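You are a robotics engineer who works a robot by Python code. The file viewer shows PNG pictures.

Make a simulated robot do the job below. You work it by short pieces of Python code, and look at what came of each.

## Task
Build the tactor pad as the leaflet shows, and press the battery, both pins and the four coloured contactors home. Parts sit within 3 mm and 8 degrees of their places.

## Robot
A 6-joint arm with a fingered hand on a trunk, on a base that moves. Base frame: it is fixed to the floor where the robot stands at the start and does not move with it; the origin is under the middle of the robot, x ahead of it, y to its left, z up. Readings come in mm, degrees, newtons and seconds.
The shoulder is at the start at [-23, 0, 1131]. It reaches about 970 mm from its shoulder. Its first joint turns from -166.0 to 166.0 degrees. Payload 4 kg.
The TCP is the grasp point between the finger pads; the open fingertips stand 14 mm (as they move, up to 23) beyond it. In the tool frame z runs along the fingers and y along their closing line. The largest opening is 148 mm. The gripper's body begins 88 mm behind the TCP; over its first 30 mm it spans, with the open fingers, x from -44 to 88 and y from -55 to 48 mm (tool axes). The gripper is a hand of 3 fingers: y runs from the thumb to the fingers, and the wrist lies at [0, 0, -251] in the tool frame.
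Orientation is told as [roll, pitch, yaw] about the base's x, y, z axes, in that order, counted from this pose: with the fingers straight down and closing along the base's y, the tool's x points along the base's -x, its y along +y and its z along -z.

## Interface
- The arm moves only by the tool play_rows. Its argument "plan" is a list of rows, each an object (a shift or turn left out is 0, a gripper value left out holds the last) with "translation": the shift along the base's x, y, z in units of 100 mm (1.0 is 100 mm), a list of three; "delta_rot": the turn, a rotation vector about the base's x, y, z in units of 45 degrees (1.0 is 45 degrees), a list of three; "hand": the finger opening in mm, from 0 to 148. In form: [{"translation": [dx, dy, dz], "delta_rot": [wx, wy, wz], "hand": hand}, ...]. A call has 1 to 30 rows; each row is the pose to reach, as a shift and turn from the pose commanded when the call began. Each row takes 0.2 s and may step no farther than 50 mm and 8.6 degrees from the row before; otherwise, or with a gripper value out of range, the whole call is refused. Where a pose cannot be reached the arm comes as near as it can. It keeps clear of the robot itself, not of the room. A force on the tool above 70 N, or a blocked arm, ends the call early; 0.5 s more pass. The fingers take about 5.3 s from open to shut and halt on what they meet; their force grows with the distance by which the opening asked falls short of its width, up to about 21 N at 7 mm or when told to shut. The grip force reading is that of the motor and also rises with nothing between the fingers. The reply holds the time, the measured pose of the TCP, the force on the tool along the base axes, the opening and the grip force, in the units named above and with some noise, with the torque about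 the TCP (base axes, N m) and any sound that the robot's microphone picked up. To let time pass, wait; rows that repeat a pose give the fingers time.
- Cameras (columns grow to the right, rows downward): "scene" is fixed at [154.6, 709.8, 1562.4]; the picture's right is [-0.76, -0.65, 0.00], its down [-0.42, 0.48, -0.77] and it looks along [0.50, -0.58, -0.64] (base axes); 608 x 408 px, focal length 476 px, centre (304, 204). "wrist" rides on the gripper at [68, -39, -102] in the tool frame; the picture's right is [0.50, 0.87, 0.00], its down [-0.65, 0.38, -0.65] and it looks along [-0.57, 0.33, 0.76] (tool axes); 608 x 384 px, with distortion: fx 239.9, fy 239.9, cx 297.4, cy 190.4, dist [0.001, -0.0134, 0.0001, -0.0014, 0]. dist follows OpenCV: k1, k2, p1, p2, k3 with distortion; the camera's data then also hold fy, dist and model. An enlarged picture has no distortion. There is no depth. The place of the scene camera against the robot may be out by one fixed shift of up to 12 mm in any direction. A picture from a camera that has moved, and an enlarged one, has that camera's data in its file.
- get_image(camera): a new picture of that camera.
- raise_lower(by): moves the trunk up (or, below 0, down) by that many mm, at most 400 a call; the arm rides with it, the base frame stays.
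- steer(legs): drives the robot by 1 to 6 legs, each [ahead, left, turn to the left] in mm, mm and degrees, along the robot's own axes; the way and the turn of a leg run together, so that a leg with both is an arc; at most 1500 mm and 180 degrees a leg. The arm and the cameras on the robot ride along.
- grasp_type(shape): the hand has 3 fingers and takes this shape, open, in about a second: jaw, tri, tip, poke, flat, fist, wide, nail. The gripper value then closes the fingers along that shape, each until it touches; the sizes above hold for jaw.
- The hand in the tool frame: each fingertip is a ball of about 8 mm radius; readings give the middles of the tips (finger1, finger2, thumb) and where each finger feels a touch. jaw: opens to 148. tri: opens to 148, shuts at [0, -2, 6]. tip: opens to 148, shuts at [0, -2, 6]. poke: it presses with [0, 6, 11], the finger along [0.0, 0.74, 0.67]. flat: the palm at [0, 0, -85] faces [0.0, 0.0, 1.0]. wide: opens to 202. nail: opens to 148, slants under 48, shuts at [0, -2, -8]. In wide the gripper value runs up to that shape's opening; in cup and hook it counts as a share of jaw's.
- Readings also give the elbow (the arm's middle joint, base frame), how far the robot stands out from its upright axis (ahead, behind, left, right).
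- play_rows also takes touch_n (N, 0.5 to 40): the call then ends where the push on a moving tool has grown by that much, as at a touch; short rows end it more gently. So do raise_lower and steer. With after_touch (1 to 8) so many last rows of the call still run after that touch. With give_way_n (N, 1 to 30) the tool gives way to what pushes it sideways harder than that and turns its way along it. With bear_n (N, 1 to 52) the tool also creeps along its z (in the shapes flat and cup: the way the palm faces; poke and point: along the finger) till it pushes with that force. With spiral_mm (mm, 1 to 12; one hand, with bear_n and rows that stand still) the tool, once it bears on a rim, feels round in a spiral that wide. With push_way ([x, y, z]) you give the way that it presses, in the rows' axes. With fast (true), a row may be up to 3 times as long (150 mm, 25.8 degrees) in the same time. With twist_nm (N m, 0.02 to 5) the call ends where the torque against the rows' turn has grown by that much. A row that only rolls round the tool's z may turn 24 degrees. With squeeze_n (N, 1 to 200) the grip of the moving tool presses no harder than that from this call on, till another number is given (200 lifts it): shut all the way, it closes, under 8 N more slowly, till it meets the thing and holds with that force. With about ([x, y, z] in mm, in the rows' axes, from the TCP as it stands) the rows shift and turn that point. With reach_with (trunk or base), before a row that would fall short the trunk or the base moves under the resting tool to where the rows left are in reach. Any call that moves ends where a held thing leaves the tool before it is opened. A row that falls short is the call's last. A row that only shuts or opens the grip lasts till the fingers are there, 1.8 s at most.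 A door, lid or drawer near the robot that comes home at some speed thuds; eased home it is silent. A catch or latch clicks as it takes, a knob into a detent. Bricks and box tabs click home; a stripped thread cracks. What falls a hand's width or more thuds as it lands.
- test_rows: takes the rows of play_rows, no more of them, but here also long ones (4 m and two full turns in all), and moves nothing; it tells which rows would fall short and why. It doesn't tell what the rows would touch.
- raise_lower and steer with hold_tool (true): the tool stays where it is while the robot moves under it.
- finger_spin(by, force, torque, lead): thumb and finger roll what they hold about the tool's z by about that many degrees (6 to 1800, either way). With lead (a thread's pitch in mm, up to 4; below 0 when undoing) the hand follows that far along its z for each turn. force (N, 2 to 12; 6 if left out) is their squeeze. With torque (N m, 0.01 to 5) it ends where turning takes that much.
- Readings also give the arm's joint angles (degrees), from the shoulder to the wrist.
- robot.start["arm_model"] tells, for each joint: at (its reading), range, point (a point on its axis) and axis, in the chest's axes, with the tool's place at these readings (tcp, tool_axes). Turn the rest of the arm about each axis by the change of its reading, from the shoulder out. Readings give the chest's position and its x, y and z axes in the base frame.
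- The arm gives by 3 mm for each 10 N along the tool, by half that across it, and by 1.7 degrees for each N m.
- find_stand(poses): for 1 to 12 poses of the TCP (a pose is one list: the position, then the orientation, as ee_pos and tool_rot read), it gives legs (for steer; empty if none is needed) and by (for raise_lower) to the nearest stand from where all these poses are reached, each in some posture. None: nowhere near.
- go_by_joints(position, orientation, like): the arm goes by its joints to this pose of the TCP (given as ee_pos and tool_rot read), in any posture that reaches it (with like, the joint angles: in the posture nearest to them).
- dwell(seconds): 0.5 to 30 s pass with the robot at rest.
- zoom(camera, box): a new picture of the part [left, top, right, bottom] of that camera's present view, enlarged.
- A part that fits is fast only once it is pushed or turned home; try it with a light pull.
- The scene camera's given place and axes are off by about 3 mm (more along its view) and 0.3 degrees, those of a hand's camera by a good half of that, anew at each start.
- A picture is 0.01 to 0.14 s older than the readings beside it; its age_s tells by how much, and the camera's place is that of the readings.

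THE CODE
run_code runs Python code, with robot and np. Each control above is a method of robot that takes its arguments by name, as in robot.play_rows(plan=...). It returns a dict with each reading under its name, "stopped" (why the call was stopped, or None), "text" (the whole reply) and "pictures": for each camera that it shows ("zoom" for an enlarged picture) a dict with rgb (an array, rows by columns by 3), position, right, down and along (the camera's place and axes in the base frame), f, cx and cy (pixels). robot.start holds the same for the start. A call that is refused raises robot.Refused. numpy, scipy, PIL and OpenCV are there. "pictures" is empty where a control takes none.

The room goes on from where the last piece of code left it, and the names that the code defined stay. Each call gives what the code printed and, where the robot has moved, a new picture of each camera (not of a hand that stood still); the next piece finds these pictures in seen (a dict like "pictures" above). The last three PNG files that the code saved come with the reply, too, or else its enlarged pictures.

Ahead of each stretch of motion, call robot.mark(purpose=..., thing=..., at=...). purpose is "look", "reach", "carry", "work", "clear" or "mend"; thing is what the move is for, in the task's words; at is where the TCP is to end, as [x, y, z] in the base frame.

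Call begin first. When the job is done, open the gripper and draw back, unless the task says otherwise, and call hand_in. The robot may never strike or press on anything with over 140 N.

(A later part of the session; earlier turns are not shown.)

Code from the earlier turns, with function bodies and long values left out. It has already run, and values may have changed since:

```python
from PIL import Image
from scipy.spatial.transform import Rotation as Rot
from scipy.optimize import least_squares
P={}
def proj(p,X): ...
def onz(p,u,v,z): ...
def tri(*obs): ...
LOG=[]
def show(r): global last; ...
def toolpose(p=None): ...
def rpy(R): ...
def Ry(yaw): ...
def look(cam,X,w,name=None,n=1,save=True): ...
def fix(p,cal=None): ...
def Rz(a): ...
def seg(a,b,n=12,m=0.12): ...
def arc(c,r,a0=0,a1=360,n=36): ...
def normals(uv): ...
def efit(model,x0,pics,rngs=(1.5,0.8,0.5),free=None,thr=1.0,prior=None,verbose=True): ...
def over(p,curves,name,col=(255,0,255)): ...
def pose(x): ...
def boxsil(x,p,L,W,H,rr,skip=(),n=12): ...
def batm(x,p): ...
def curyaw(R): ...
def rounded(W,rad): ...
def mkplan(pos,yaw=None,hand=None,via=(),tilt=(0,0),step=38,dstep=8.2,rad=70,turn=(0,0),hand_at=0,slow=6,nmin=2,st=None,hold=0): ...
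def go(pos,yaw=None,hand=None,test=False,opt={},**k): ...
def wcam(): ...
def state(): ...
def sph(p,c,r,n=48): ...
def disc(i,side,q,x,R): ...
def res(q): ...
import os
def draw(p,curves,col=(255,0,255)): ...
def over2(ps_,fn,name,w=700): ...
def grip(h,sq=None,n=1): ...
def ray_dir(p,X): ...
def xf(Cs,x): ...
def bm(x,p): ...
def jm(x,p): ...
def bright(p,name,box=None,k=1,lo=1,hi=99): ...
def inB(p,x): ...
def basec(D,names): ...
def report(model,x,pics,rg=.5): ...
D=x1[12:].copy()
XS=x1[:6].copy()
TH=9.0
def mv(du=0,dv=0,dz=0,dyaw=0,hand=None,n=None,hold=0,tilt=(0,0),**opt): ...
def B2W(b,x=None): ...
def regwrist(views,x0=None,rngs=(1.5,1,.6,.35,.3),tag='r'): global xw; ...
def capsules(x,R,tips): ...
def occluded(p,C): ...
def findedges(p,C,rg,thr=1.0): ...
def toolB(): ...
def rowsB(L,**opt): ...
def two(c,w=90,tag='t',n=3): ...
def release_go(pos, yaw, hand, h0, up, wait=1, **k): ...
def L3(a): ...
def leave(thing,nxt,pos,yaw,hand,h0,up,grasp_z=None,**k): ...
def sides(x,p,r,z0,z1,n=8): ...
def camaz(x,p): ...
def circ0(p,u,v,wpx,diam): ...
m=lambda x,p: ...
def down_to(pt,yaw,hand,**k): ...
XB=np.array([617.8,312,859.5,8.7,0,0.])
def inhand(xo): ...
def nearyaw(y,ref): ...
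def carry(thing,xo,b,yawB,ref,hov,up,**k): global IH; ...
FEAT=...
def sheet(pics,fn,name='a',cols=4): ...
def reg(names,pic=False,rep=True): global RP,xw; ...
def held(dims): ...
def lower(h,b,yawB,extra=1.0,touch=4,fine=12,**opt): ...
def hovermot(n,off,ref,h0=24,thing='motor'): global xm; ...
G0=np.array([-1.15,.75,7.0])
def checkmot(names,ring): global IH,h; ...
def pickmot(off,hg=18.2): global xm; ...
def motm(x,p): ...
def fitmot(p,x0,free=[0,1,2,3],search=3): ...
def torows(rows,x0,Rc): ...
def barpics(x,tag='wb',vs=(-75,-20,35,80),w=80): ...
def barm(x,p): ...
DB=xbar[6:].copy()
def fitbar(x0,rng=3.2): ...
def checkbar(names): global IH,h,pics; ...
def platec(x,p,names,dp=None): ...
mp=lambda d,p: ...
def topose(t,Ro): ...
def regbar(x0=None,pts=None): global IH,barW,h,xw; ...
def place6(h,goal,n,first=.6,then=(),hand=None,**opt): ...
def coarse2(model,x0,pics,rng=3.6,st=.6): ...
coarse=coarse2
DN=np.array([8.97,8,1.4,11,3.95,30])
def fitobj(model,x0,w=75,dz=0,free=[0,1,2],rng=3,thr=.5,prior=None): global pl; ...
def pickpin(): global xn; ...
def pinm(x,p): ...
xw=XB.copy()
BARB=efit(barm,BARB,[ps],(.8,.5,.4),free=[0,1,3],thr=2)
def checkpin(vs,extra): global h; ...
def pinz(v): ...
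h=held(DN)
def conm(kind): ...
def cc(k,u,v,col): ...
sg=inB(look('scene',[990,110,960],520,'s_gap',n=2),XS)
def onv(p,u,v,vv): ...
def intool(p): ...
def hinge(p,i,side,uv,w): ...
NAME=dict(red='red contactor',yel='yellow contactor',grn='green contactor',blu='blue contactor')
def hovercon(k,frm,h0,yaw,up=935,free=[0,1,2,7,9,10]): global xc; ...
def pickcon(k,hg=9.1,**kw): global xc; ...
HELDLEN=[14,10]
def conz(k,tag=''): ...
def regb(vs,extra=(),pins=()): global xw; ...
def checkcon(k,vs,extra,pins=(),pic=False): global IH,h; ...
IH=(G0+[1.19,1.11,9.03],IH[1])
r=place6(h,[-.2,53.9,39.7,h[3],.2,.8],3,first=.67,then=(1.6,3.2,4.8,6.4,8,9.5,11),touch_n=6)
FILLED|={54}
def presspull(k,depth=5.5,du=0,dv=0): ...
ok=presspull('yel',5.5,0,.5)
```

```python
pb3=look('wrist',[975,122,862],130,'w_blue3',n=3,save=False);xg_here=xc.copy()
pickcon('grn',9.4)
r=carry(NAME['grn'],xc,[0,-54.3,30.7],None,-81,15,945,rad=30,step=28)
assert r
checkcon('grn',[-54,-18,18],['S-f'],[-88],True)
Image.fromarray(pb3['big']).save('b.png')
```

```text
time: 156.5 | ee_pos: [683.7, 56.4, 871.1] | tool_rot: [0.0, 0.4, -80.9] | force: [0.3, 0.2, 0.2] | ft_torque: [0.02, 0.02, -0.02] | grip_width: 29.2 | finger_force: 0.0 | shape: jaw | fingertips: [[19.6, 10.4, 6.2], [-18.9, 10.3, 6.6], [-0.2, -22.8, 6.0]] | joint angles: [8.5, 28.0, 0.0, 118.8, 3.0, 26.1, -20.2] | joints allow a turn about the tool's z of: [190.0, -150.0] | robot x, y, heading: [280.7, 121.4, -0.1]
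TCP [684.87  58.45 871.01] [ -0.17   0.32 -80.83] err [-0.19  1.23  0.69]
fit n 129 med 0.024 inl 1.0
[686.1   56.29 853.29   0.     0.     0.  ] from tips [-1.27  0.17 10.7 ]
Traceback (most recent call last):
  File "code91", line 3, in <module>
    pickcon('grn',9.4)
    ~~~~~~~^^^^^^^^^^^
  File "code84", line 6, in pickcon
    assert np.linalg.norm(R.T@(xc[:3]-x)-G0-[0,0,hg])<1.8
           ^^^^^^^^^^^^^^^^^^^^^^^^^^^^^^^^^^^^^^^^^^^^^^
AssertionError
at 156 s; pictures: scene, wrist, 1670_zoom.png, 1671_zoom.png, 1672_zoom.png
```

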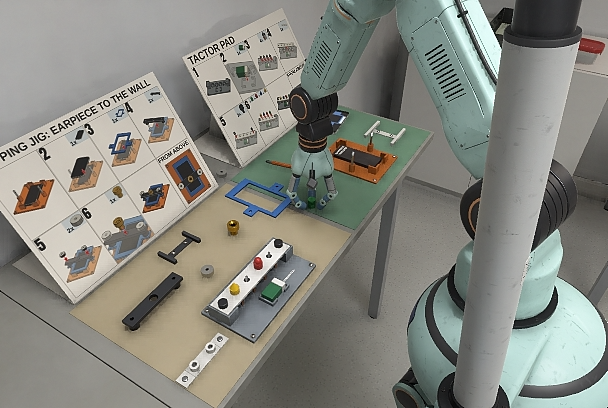

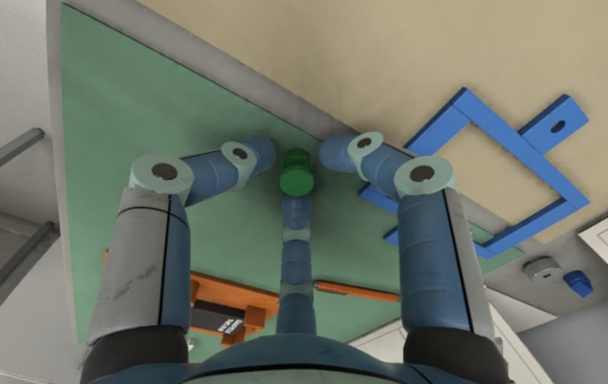

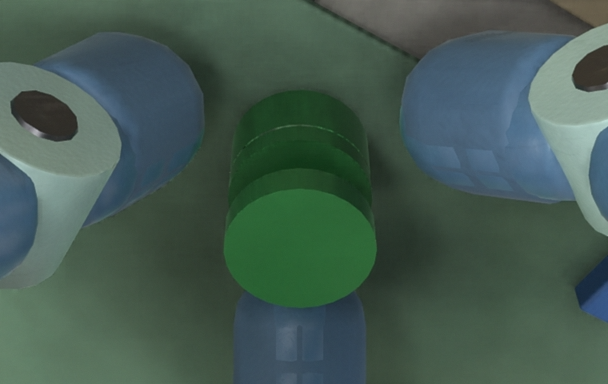

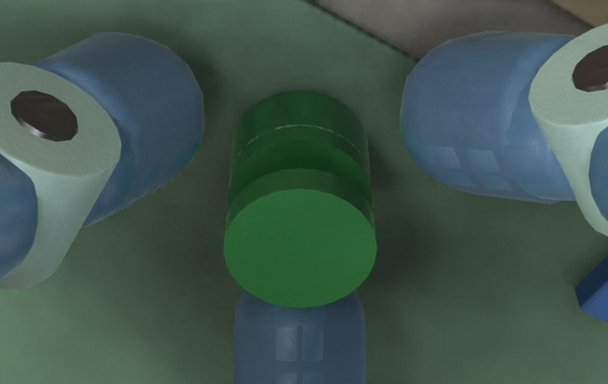

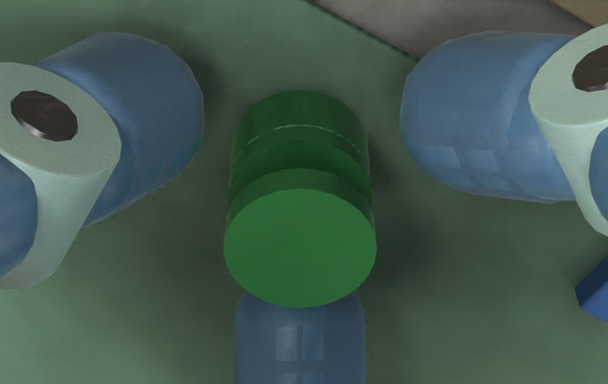

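```python
r=rowsB([(0,-.9,-1.5,0,0)]*3,squeeze_n=12)
xc=fitobj(conm('grn'),xc,dz=10,rng=2.5,free=[0,1,2,4,5],prior=lambda z:z[4:6]*.02)
assert r['finger_force']>3 and 9<r['grip_width']<20
r=carry(NAME['grn'],xc,[0,-54.3,30.7],None,-81,15,945,rad=30,step=28)
assert r
checkcon('grn',[-54,-18,18],['S-f'],[-88])
Image.fromarray(pb3['big']).save('b.png')
```

```text
time: 157.5 | ee_pos: [684.9, 55.8, 869.2] | tool_rot: [0.0, 0.3, -80.9] | force: [0.1, -0.1, 0.3] | mean force: [0.37, -0.18, 0.03] | ft_torque: [0.02, 0.01, 0.01] | grip_width: 13.8 | finger_force: 11.8 | shape: jaw | fingertips: [[12.1, 6.9, 5.6], [-11.6, 7.6, 6.1], [0.4, -14.9, 5.1]] | touch: [[8.3, 3.8, 6.2], [-7.3, 4.7, 7.1], [-0.2, -9.1, 5.2]] | joint angles: [8.5, 28.2, 0.0, 118.7, 3.0, 26.1, -20.3] | joints allow a turn about the tool's z of: [190.0, -150.0] | robot x, y, heading: [280.7, 121.4, -0.1]
TCP B [  27.6  -261.56   10.78] [  0.02   0.12 -89.73]
fit n 72 med 0.02 inl 1.0
[686.38  57.4  854.31   0.     1.01  -0.55] from tips [ 1.14 -0.71  9.51]
time: 160.6 | ee_pos: [623.7, 256.1, 920.6] | tool_rot: [0.1, 0.1, -80.9] | force: [-0.2, 0.3, 0.0] | ft_torque: [-0.04, -0.04, 0.02] | grip_width: 16.3 | finger_force: 11.9 | shape: jaw | fingertips: [[12.9, 7.7, 5.3], [-10.5, 6.6, 4.6], [0.3, -13.8, 4.9]] | touch: [[7.7, 3.8, 4.6], [-7.0, 4.4, 5.4], [-0.3, -8.0, 4.8]] | joint angles: [-20.9, 18.0, 0.0, 126.3, -5.3, 29.0, 16.3] | joints allow a turn about the tool's z of: [150.0, -190.0] | robot x, y, heading: [280.7, 121.4, -0.1]
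TCP [624.89 257.28 921.97] [  0.06   0.14 -80.96] err [-1.08 -1.05  0.27]
fit n 102 med 0.038 inl 0.96
base [619.61 311.47 860.99   8.52   0.15   0.12] TCP in B [ -2.91 -54.2   61.14] [  0.15  -0.03 -89.48]
fit n 65 med 0.021 inl 1.0
wrist [ -3.27 -54.29  45.57  -8.67   0.06   0.5 ]
tips centre [ -1.97 -54.44  54.14] scene at that z [ -2.88 -54.28  45.57]
at 161 s; pictures: scene, wrist, a.png, b.png
```

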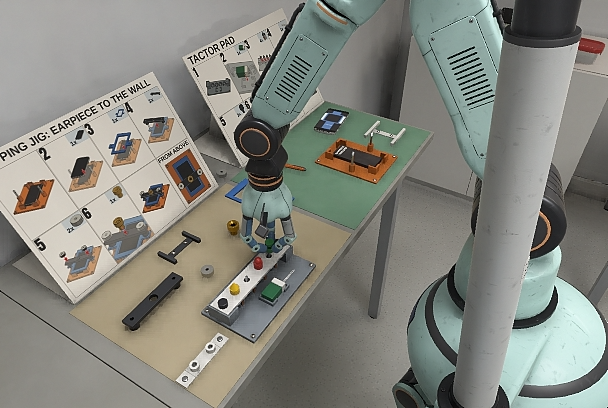

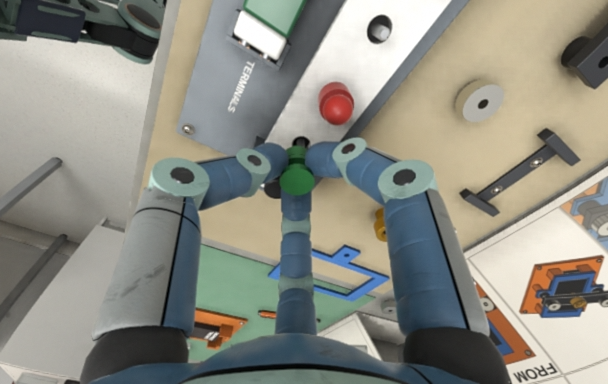

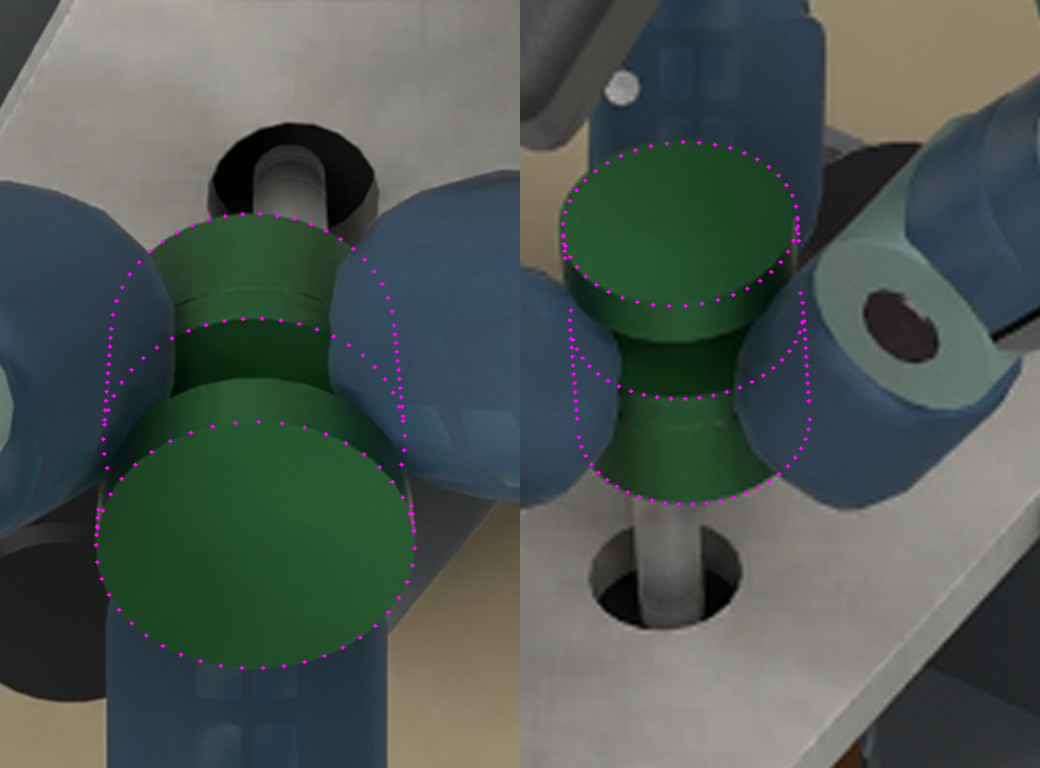

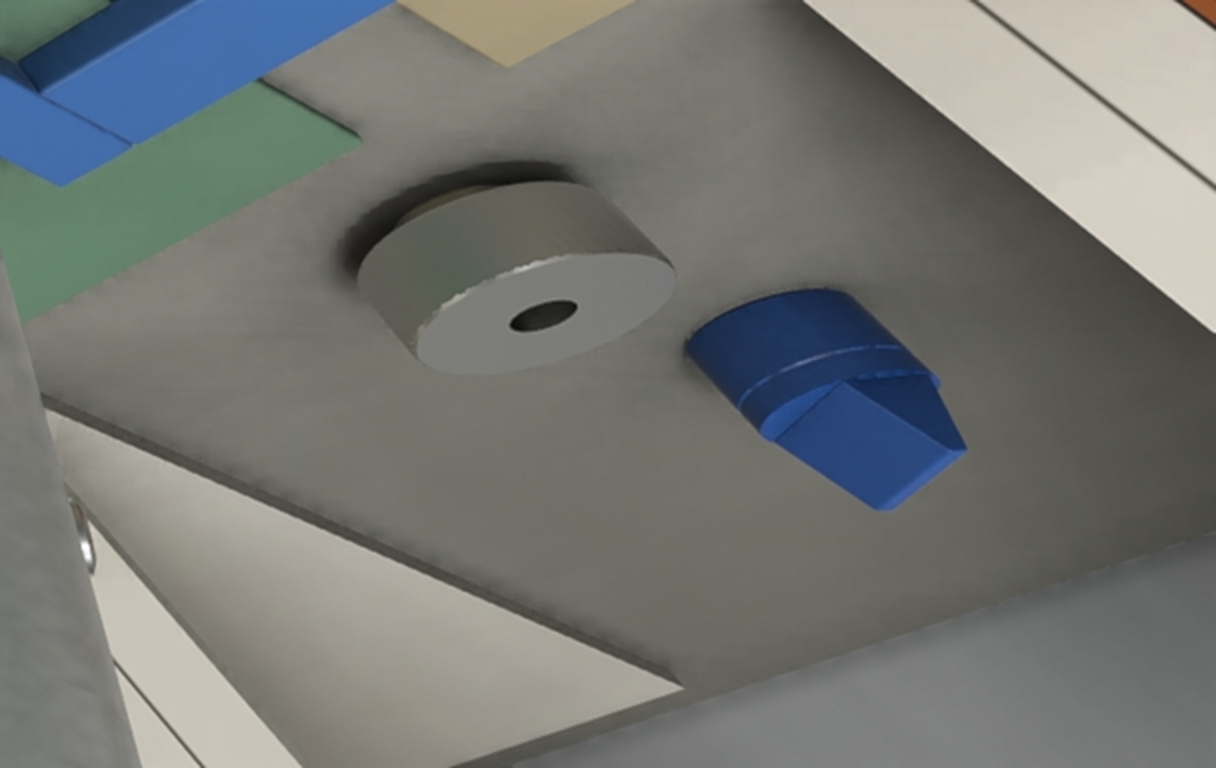

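```python
h[0]=-3.05
r=lower(h,[-.45,-54.3,30.7],None,extra=0,touch=6,fine=9)
FILLED|={-54};checkcon('grn',[-18,18],['S-f'],[-88])
if h[2]<34:
    ok=presspull('grn',6,float(np.clip(-h[0]*.6,-.6,.6)),float(np.clip((-54.2-h[1])*.6,-.6,.6)));print(ok)
```

```text
shift [  2.6   -0.01 -14.87] 0
time: 162.3 | ee_pos: [628.6, 257.4, 905.9] | tool_rot: [0.1, 0.2, -80.9] | force: [0.1, -0.4, 1.8] | ft_torque: [-0.01, 0.01, -0.01] | grip_width: 16.2 | finger_force: 11.7 | shape: jaw | fingertips: [[11.9, 7.0, 5.2], [-11.6, 5.9, 4.8], [0.3, -13.8, 4.9]] | touch: [[8.4, 4.3, 5.9], [-6.2, 4.0, 5.8], [-0.5, -9.0, 4.8]] | joint angles: [-20.6, 20.3, 0.0, 125.9, -5.5, 27.1, 16.3] | joints allow a turn about the tool's z of: [150.0, -190.0] | robot x, y, heading: [280.7, 121.4, -0.1]
TCP B [  0.17 -53.83  46.33] [  0.11   0.05 -89.43]
fit n 96 med 0.047 inl 0.93
base [619.05 311.74 860.48   8.55   0.15   0.12] TCP in B [  0.65 -54.17  46.83] [  0.11   0.05 -89.47]
fit n 65 med 0.02 inl 0.98
wrist [  0.04 -54.37  31.35  -8.66   0.69   1.  ]
tips centre [  1.12 -55.11  39.84] scene at that z [  0.33 -54.39  31.35]
time: 163.6 | ee_pos: [627.3, 258.3, 904.4] | tool_rot: [0.2, 0.2, -80.9] | force: [-0.8, 0.7, 11.6] | mean force: [-0.76, 0.43, 10.33] | ft_torque: [0.01, -0.02, 0.02] | grip_width: 16.3 | finger_force: 11.8 | shape: jaw | fingertips: [[12.8, 5.0, 4.3], [-11.6, 5.9, 4.8], [0.3, -13.8, 4.9]] | touch: [[7.7, 3.3, 6.5], [-6.7, 2.9, 5.9], [0.1, -9.3, 5.1]] | joint angles: [-20.6, 20.6, 0.0, 125.9, -5.6, 26.6, 16.3] | joints allow a turn about the tool's z of: [150.0, -190.0] | robot x, y, heading: [280.7, 121.4, -0.1] | heard: snap
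TCP B [  2.6  -53.21  44.29] [  0.29   0.02 -89.4 ]
pressed z by scene 29.68
time: 164.5 | ee_pos: [627.3, 257.1, 907.0] | tool_rot: [0.1, 0.2, -80.9] | force: [0.4, -0.1, -0.7] | mean force: [-0.22, -0.21, -0.09] | ft_torque: [-0.01, -0.02, 0.01] | grip_width: 15.9 | finger_force: 12.0 | shape: jaw | fingertips: [[11.7, 7.2, 4.7], [-11.6, 5.9, 4.8], [0.3, -13.8, 4.9]] | touch: [[8.6, 3.9, 5.1], [-7.8, 4.3, 6.2], [0.6, -9.3, 5.4]] | joint angles: [-20.7, 20.3, 0.0, 125.9, -5.5, 27.0, 16.3] | joints allow a turn about the tool's z of: [150.0, -190.0] | robot x, y, heading: [280.7, 121.4, -0.1]
TCP B [  1.27 -55.46  47.05] [  0.11  -0.05 -89.48]
pulled z by scene 30.27
False
at 165 s; pictures: scene, wrist, a.png
```

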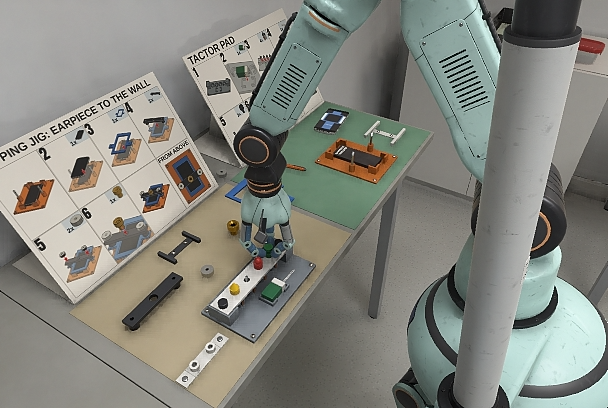

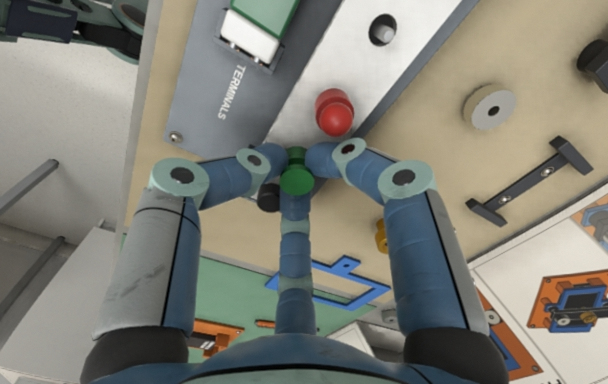

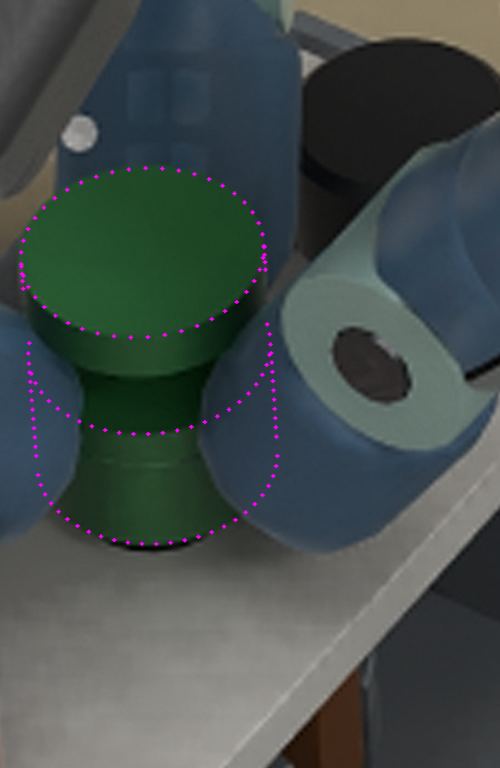

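```python
r=rowsB([(0,0,1.7)]*4);conz('grn','pulled')
over2([inB(P['ts'],XS)],lambda q:[],'a',300)
```

```text
time: 165.4 | ee_pos: [627.8, 257.4, 907.2] | tool_rot: [0.1, 0.2, -80.9] | force: [-0.4, 0.5, -3.5] | mean force: [-0.72, 0.4, -3.64] | ft_torque: [-0.03, -0.02, -0.04] | grip_width: 15.8 | finger_force: 13.1 | shape: jaw | fingertips: [[11.7, 7.2, 4.7], [-11.6, 5.9, 4.8], [0.3, -13.8, 4.9]] | touch: [[7.9, 4.2, 6.5], [-7.3, 4.7, 5.7], [-0.2, -8.4, 6.1]] | joint angles: [-20.7, 20.1, 0.0, 125.9, -5.5, 27.2, 16.3] | joints allow a turn about the tool's z of: [150.0, -190.0] | robot x, y, heading: [280.7, 121.4, -0.1]
TCP B [  1.16 -54.15  47.04] [  0.08   0.03 -89.42]
pulled z by scene 30.24
at 165 s; pictures: scene, wrist, a.png
```

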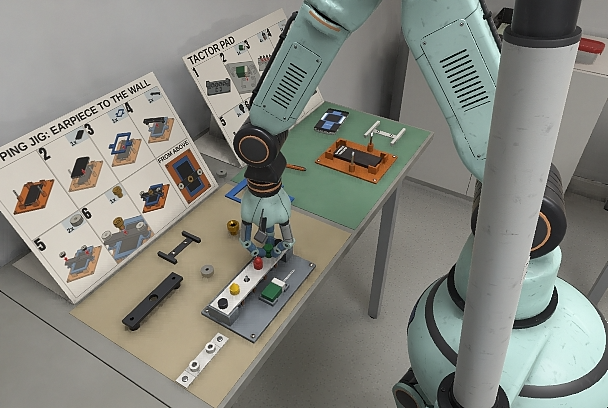

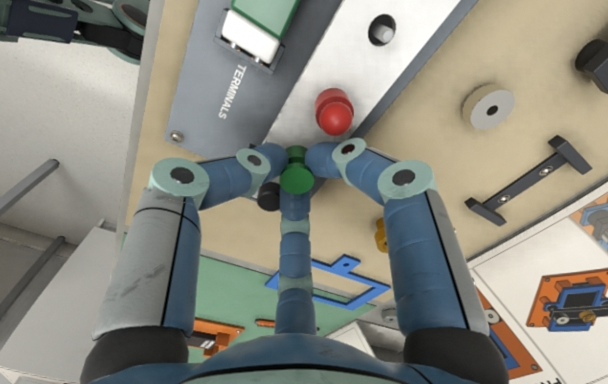

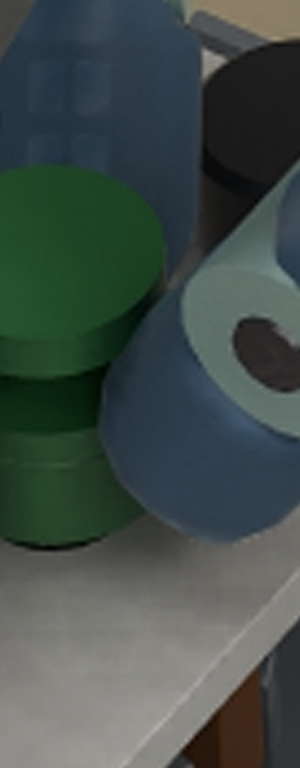

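```python
_conm=conm
def blum(x,p):
    d=x[6:];a=camaz(x,p);L,W,Hh,w=d[2],d[3],d[4],d[5]
    c=p.setdefault('_cw',pose(x).T@(p['position']-x[:3]));sx,sy=np.sign(c[0]),np.sign(c[1])
    o=[arc([0,0,0],d[0],a-85,a+85,26),arc([0,0,d[1]],d[0],a-100,a+100,30)]+sides(x,p,d[0],0,d[1],10)
    o+=[seg([-L,-sy*w,Hh],[L,-sy*w,Hh],14),seg([-L,sy*W,d[1]],[L,sy*W,d[1]],12)]
    o+=[seg([s*L,t*W,d[1]],[s*L,t*w,Hh],10) for s,t in((sx,sy),(-sx,sy),(sx,-sy))]
    return xf(o,x)
def conm(k): return blum if k=='blu' else _conm(k)
xg=np.r_[xg_here[:3]-Rz(8.6)@[27,-262.5,-7.2],8.6,.15,.12];w3=inB(pb3,xg)
print('knob',tri((w3,544,316),(sg,705,636)),'mat',tri((w3,360,141),(sg,757,685)))
a=onz(w3,966,449,15);b=onz(w3,883,510,15);print(a,b,np.linalg.norm(a-b),np.degrees(np.arctan2(*(a-b)[1::-1])))
xb=np.r_[((a+b)/2)[:2],-8.5,np.degrees(np.arctan2(*(a-b)[1::-1])),0,0,8.97,11.43,7.3,5,23.43,.6]
xb=coarse(blum,xb,[w3],2,.5);xb=efit(blum,xb,[w3],(1.2,.8,.5,.3),free=[0,1,3,8,9,10,11],thr=.7);print(xb)
over2([w3],lambda p:blum(xb,p),'a',900)
NL=np.array([-np.cos(np.radians(30)),0,np.sin(np.radians(30))])
def dleaf(X):
    o=[]
    for u0,v0,s in((255.9,-205.7,1),(254.0,-298.1,-1)):
        n=(X-[u0,0,-4.5])@NL;dn=np.maximum(n,-3-n);dv=-s*(X[:,1]-v0)
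        o.append(np.where((dn<0)&(dv<0),np.maximum(dn,dv),np.hypot(np.maximum(dn,0),np.maximum(dv,0))))
    return np.min(o,0)
def dfloor(X):
    def box(lo,hi):
        q=np.maximum(np.array(lo)-X,X-np.array(hi));return np.linalg.norm(np.maximum(q,0),axis=1)+np.minimum(q.max(1),0)
    return np.min([box([90,-263,-20],[220.4,-186.7,-2.5]),box([135,-288,-20],[170,-162,-2.5]),box([256,-205.7,-20],[420,100,-6.5]),box([254,-600,-20],[420,-298,-6.5])],0)
g=np.linspace(-1,1,25)
BOX=np.vstack([seg([sx*44,sy*48,-85],[sx*44,sy*48,-136],25,0) for sx in(-1,1) for sy in g]+[seg([sx*44,sy*48,-85],[sx*44,sy*48,-136],25,0) for sy in(-1,1) for sx in g])
ELL=np.vstack([seg([44*np.cos(t),48*np.sin(t),-85],[44*np.cos(t),48*np.sin(t),-136],25,0) for t in np.linspace(0,2*np.pi,90)])
def chain(i,J):
    a=np.radians([30,150,270][i]);e=np.array([np.cos(a),np.sin(a),0]);Q=[e*r_+[0,0,z] for r_,z in J]
    return np.vstack([seg(Q[k],Q[k+1],10,0) for k in range(3)])
J148=[(82,5.8),(78,-17),(66,-49.5),(38,-85)];J26=[(21,5.8),(37,-10.5),(50.5,-42),(38,-85)]
CAMP=np.array([[72,-41.5,-108],[80,-46,-116]])
def clear(t,R,J,palm=BOX):
    F=np.vstack([chain(i,J) for i in range(3)])@R.T+t;Pm=palm@R.T+t
    dp=np.min([np.maximum((Pm-[u0,0,-4.5])@NL,-s*(Pm[:,1]-v0)).min() for u0,v0,s in((255.9,-205.7,1),(254.0,-298.1,-1))])
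    return np.array([dp,dleaf(F).min()-10.5,dleaf(CAMP@R.T+t).min()-17,dfloor(F).min()-8.7,F[:,2].min()+8-8.5])
def Rb(yaw,tu,tv): return Rot.from_rotvec(np.radians([tu,tv,0])).as_matrix()@Ry(yaw)
TIP2=np.array([-71.2,41.1,5.8])
for tip in([xb[0]+19.5,xb[1],1.5],[xb[0]+19.5,xb[1]-3,1.5]):
    res_=[]
    for yaw in np.arange(-48,-10,2):
        for tu in np.arange(0,14,1.):
            for tv in np.arange(0,10,1.):
                R=Rb(yaw,tu,tv);t=np.array(tip)-R@TIP2;c=clear(t,R,J148);res_.append((min(c[0],c[1],c[2],c[3]+3,c[4]*5),yaw,tu,tv,c,clear(t,R,J148,ELL)[0]))
    res_.sort(key=lambda q:-q[0]);print(tip);[print(q) for q in res_[:3]]
for ub in(268,274,280,286):
    R=Rb(-30,0,0);print(ub,[clear(np.array([ub,vb,6.5]),R,J26)[:2] for vb in(-238,-243,-248)])
```

```text
knob (array([ 279.21, -247.29,    5.04]), [0.12, 0.12]) mat (array([ 248.96, -243.79,   -7.05]), [0.39, 0.39])
[ 328.89 -232.7    15.  ] [ 337.69 -244.3    15.  ] 14.564352767426469 127.19041597936389
fit n 78 med 0.098 inl 0.79
[ 335.55 -239.19   -7.    130.33    0.      0.      8.97   11.43  282.37    4.5  1420.91 -491.31]
[np.float64(355.05387059183863), np.float64(-239.19114003153888), 1.5]
(np.float64(5.1346246099735575), np.int64(-38), np.float64(12.0), np.float64(6.0), array([  5.13,  17.27, 102.56,  21.81,   1.03]), np.float64(5.742151323688362))
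(np.float64(5.127035291578075), np.int64(-38), np.float64(12.0), np.float64(5.0), array([  5.7 ,  16.61, 103.1 ,  21.15,   1.03]), np.float64(6.058913016552538))
(np.float64(5.107611105997227), np.int64(-34), np.float64(9.0), np.float64(5.0), array([  5.35,  16.35, 104.91,  19.65,   1.02]), np.float64(6.34480339124309))
[np.float64(355.05387059183863), np.float64(-242.19114003153888), 1.5]
(np.float64(5.162497288340404), np.int64(-42), np.float64(13.0), np.float64(6.0), array([  5.19,  12.9 , 100.21,  16.19,   1.03]), np.float64(5.45026179946509))
(np.float64(5.155268898966128), np.int64(-40), np.float64(13.0), np.float64(6.0), array([  5.26,  15.49, 102.18,  20.23,   1.03]), np.float64(6.995509908381266))
(np.float64(5.151757206078251), np.int64(-40), np.float64(12.0), np.float64(6.0), array([  5.67,  14.79, 101.53,  20.51,   1.03]), np.float64(5.468223031337743))
268 [array([1.73, 0.72]), array([4.9 , 4.41]), array([8.06, 8.08])]
274 [array([-0.1 , -2.72]), array([3.06, 0.88]), array([6.04, 4.6 ])]
280 [array([-1.94, -6.3 ]), array([ 0.84, -2.6 ]), array([3.59, 1.33])]
286 [array([-4.35, -9.75]), array([-1.6 , -5.47]), array([ 1.14, -1.07])]
at 165 s; pictures: a.png
```

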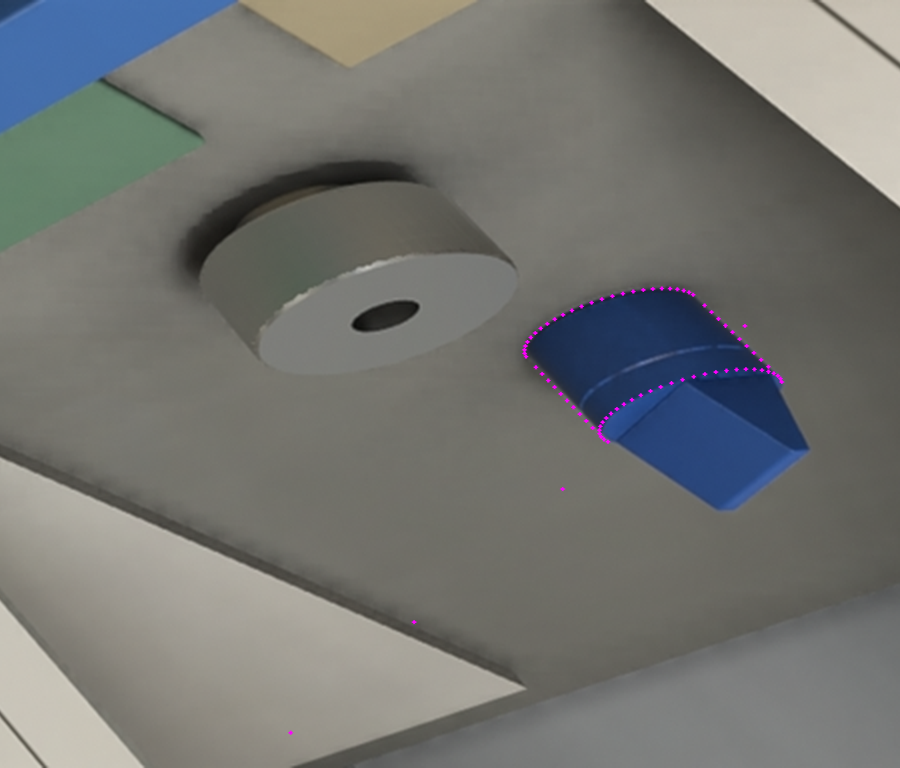

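```python
XG=np.array([618.7,311.7,860.,8.6,0,0])
DG=G0-[0,0,5.3]
def tip2pose(tip,yaw,tu,tv,X=None):
    X=XG if X is None else X
    R=Rz(X[3])@Rb(yaw,tu,tv);return B2W(tip,X)-R@(TIP2+DG),R
t,R=tip2pose([263,-228,22],-15,0,5);w=Rz(8.6)@[0,5,0]
print(t,clear(np.array([263,-228,2.8])-Rb(-15,0,5)@TIP2,Rb(-15,0,5),J148))
x0,_=state()
r=leave(NAME['grn'],'grey knob in front of the blue contactor',t,-15+8.6,148,25,950,t[2]-19,tilt=(w[0],w[1]),via=[[x0[0],x0[1],952],[t[0]-30,t[1]+20,935]],rad=35,hand_at=22,step=13)
p=look('wrist',B2W([305,-245,0],XG),190,'w_g1',n=3)
ps=look('scene',B2W([262,-245,15],XS),200,'s_g1',n=3,save=False)
```

```text
[837.22  92.21 896.51] [ 58.07  11.85 173.66   8.57   2.32]
time: 166.5 | ee_pos: [627.4, 256.2, 908.2] | tool_rot: [0.1, 0.2, -80.9] | force: [-0.4, 1.0, 0.2] | mean force: [-0.5, 0.3, -1.36] | ft_torque: [-0.02, 0.02, 0.0] | grip_width: 25.6 | finger_force: 0.1 | shape: jaw | fingertips: [[16.9, 9.9, 5.1], [-17.4, 9.1, 6.2], [-0.2, -20.0, 5.1]] | joint angles: [-20.7, 20.0, 0.0, 125.9, -5.5, 27.4, 16.3] | joints allow a turn about the tool's z of: [150.0, -190.0] | robot x, y, heading: [280.7, 121.4, -0.1]
time: 171.9 | ee_pos: [836.8, 90.7, 896.8] | tool_rot: [-1.1, 4.7, -6.8] | force: [-0.4, -0.2, -0.2] | ft_torque: [0.01, 0.0, 0.0] | grip_width: 147.6 | finger_force: 0.0 | shape: jaw | fingertips: [[71.2, 40.8, 6.1], [-70.5, 41.3, 6.3], [0.1, -82.5, 6.4]] | joint angles: [2.5, 43.3, 0.0, 79.7, -0.6, 54.5, -85.4] | joints allow a turn about the tool's z of: [250.0, -80.0] | robot x, y, heading: [280.7, 121.4, -0.1]
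TCP [837.78  91.32 896.41] [-1.16  4.73 -6.77] err [ 0.56 -0.89 -0.1 ]
at 172 s; pictures: scene, wrist, w_g1.png
```

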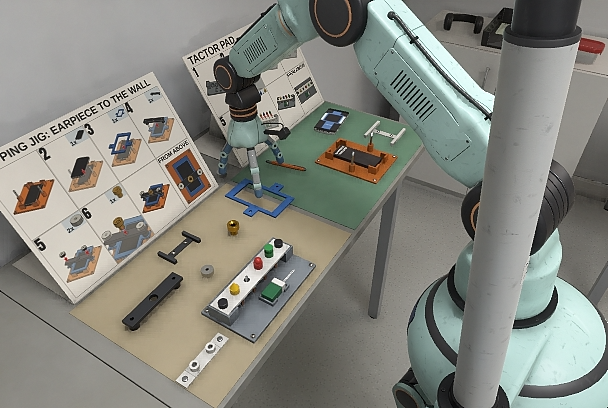

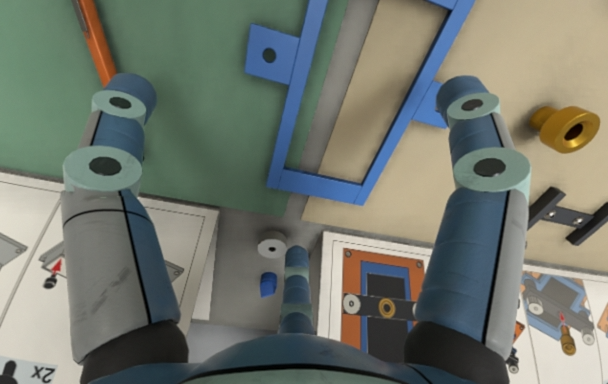

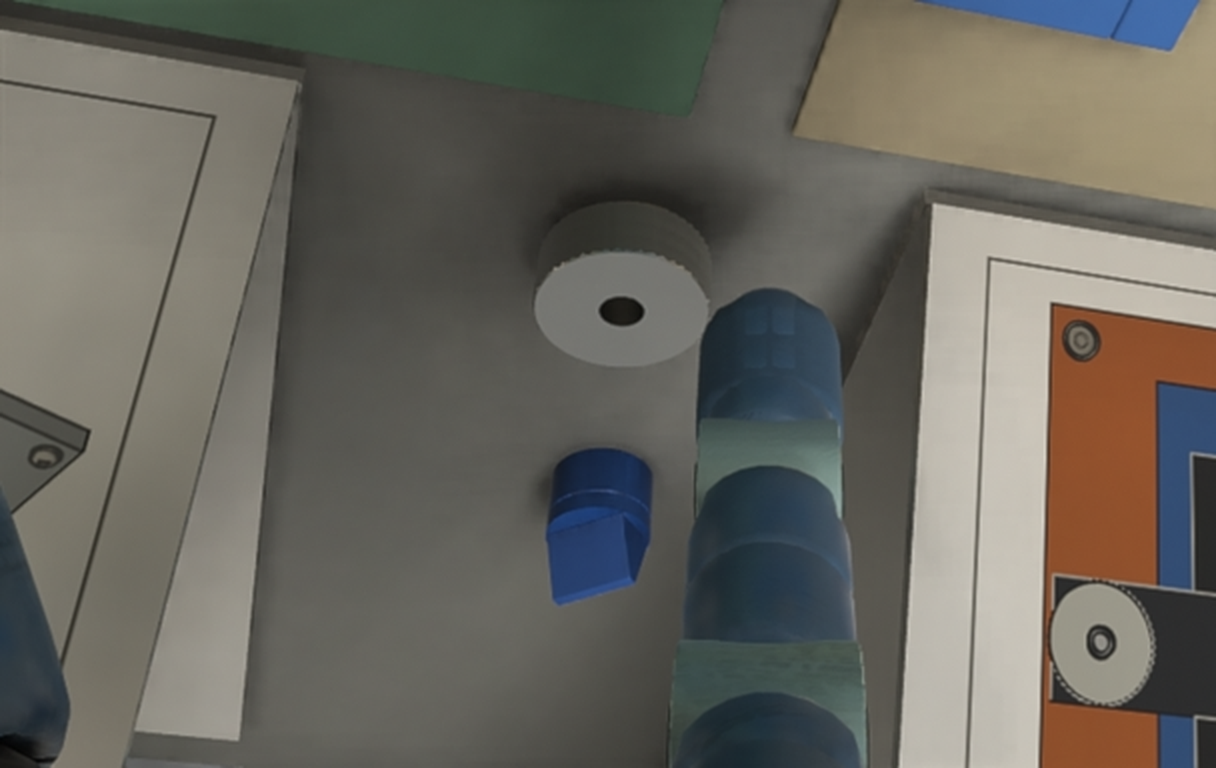

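```python
import inspect
print(TIP2,XG,XB,XS,xw,TH)
Image.fromarray(P['w_g1']['big']).save('a.png');Image.fromarray(P['s_g1']['big']).save('b.png')
```

```text
[-71.2  41.1   5.8] [618.7 311.7 860.    8.6   0.    0. ] [617.8 312.  859.5   8.7   0.    0. ] [618.14 309.15 859.12   9.25  -0.03  -0.3 ] [619.05 311.74 860.48   8.55   0.15   0.12] 9.0
at 172 s; pictures: a.png, b.png
```

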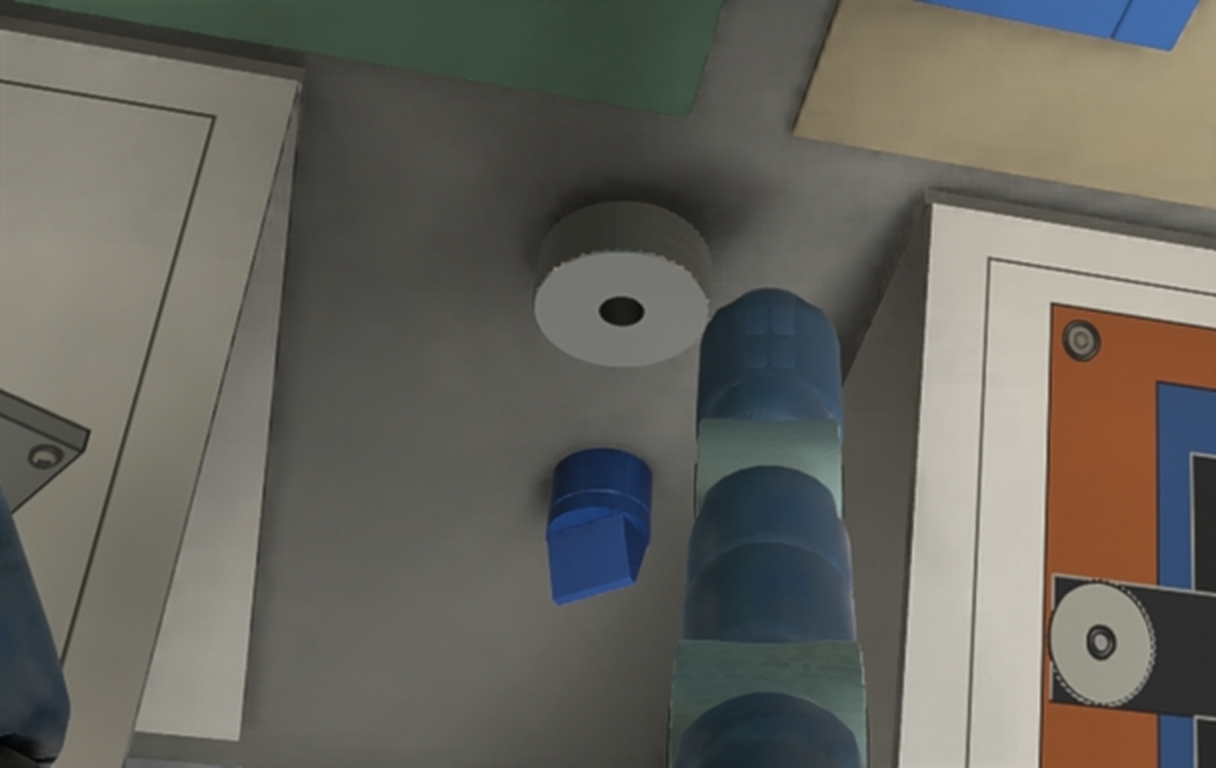

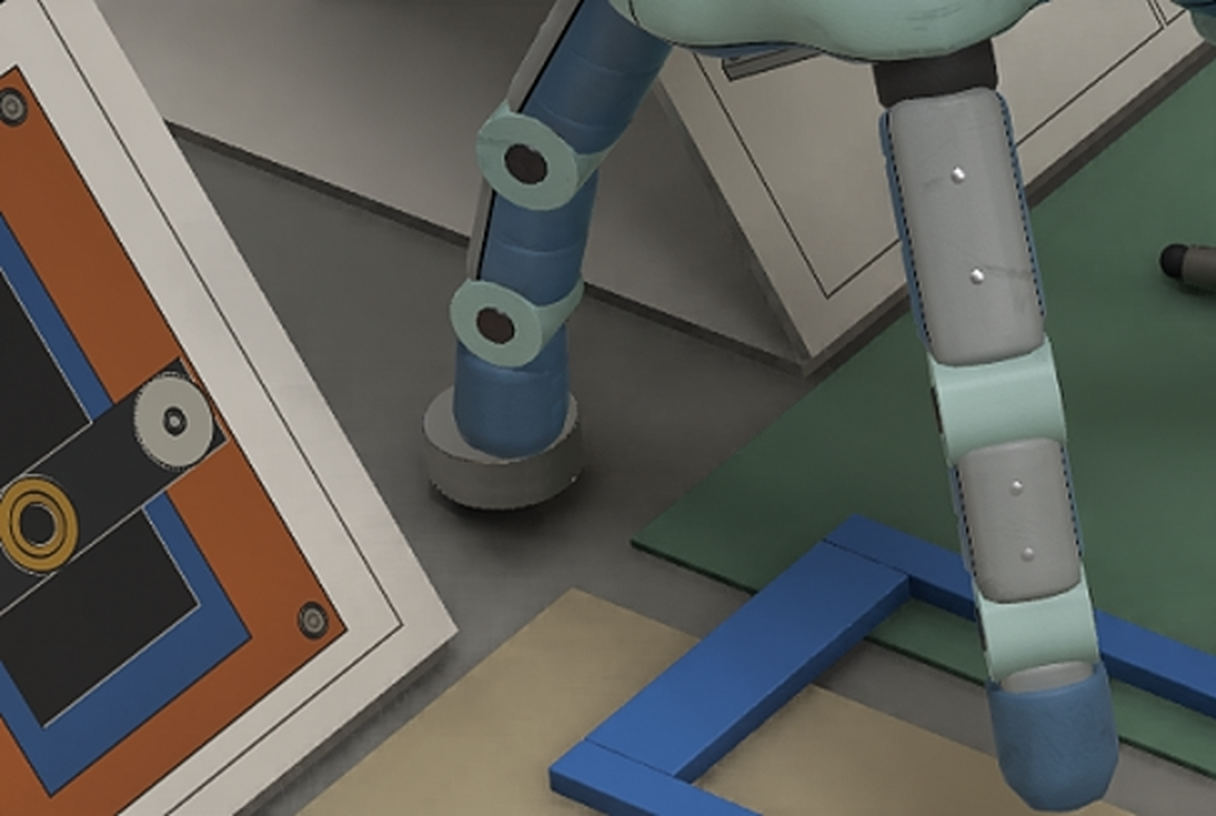

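```python
p=P['w_g1']
pts=[((692,116),(249.1,-243.9,-7.5)),((793,134),(250.3,-228.0,-7.5)),((298,81),(254,-298.1,-4.5)),((932,204),(255.9,-205.7,-4.5)),((621,311),(279.2,-247.3,5.0))]
q=inB(p,XG)
for uv,X in pts: print(uv,proj(q,X),onz(q,*uv,X[2]))
def res(y):
    x=XG.copy();x[:3]+=y[:3];q=inB(p,x)
    return np.concatenate([proj(q,X)-uv for uv,X in pts])
s=least_squares(res,[0,0,0]);print(s.x,s.fun.round(1))
XG2=XG.copy();XG2[:3]+=s.x;q=inB(p,XG2)
print('cam',q['position'])
print('blue bottom front',onz(q,602,448,-8.5),'ridge',onz(q,556,603,15.2),onz(q,635,582,15.2))
print(np.linalg.norm(onz(q,556,603,15.2)-onz(q,635,582,15.2)))
t,R=state();print('tip2',pose(XG2).T@(t+R@(TIP2+DG)-XG2[:3]),pose(XG).T@(t+R@(TIP2+DG)-XG[:3]),DG)
```

```text
(692, 116) [694.81  91.79] [ 253.62 -243.28   -7.5 ]
(793, 134) [802.62 117.58] [ 253.67 -228.5    -7.5 ]
(298, 81) [288.91  62.71] [ 256.98 -296.72   -4.5 ]
(932, 204) [941.86 186.04] [ 259.73 -205.93   -4.5 ]
(621, 311) [623.55 298.81] [ 281.88 -247.15    5.  ]
[ 6.33  1.78 -3.14] [-1.3 -4.5  2.4  2.2 -0.4  3.2 -1.4 -1.8  0.7  0.8]
cam [ 110.62 -271.47  147.54]
blue bottom front [ 331.66 -241.4    -8.5 ] ridge [ 341.75 -245.57   15.2 ] [ 332.71 -233.97   15.2 ]
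14.704569443580175
tip2 [ 257.05 -230.21   25.25] [ 263.58 -229.39   22.12] [-1.15  0.75  1.7 ]
at 172 s; pictures: none, as the robot has not moved
```

```python
def adj(p,y,X=XG):
    q=inB(p,X);Rr=Rot.from_rotvec(np.radians(y[3:6])).as_matrix();q['position']=q['position']+y[:3]
    for k in('right','down','along'): q[k]=Rr@q[k]
    return q
def res(y):
    q=adj(p,y);return np.concatenate([(proj(q,X)-uv)/4 for uv,X in pts]+[y[:3]/1.5,y[3:]/.4])
s=least_squares(res,np.zeros(6));print(s.x,(s.fun[:10]*4).round(1));yA=s.x;q=adj(p,yA)
print('blue bottom front',onz(q,602,448,-8.5),'ridge',onz(q,556,603,15.2),onz(q,635,582,15.2))
DBL=[8.97,11.43,7.3,5,23.43,.6]
xb=np.r_[338,-240,-8,128,0,0,DBL];q['occ']=[]
xb=efit(blum,xb,[q],(2,1.2,.7,.5,.3),free=[0,1,3],thr=.5);print(xb[:6])
over(q,blum(xb,q)+[arc([279.2,-247.3,5],13,0,360,40),arc([279.2,-247.3,-5],13,0,360,40)],'a')
qs=inB(P['s_g1'],XS);t,R=state()
cs=[]
for f in last['fingertips']:
    c=pose(XG).T@(t+R@(np.array(f)+DG)-XG[:3]);print(c,proj(qs,c))
    cs.append(c+8.3*(np.cos(np.linspace(0,6.28,30))[:,None]*qs['right']+np.sin(np.linspace(0,6.28,30))[:,None]*qs['down']))
over(qs,cs+[np.array([X for _,X in pts])]+[arc([279.2,-247.3,5],13,0,360,40)],'b')
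```

```text
[-3.15 -0.43  1.38 -0.12  0.29  0.14] [-0.4 -5.9  4.9  1.7 -6.5  0.   3.2 -0.6 -0.3  3.2]
blue bottom front [ 330.02 -241.39   -8.5 ] ridge [ 339.2  -245.49   15.2 ] [ 330.37 -234.17   15.2 ]
fit n 121 med 0.112 inl 0.66
[ 337.95 -239.63   -8.    129.37    0.      0.  ]
[ 126.64 -192.06   33.57] [1038.73  759.39]
[ 262.92 -229.02   21.67] [494.5  418.71]
[ 162.45 -329.77   29.9 ] [1351.63  261.58]
at 172 s; pictures: a.png, b.png
```

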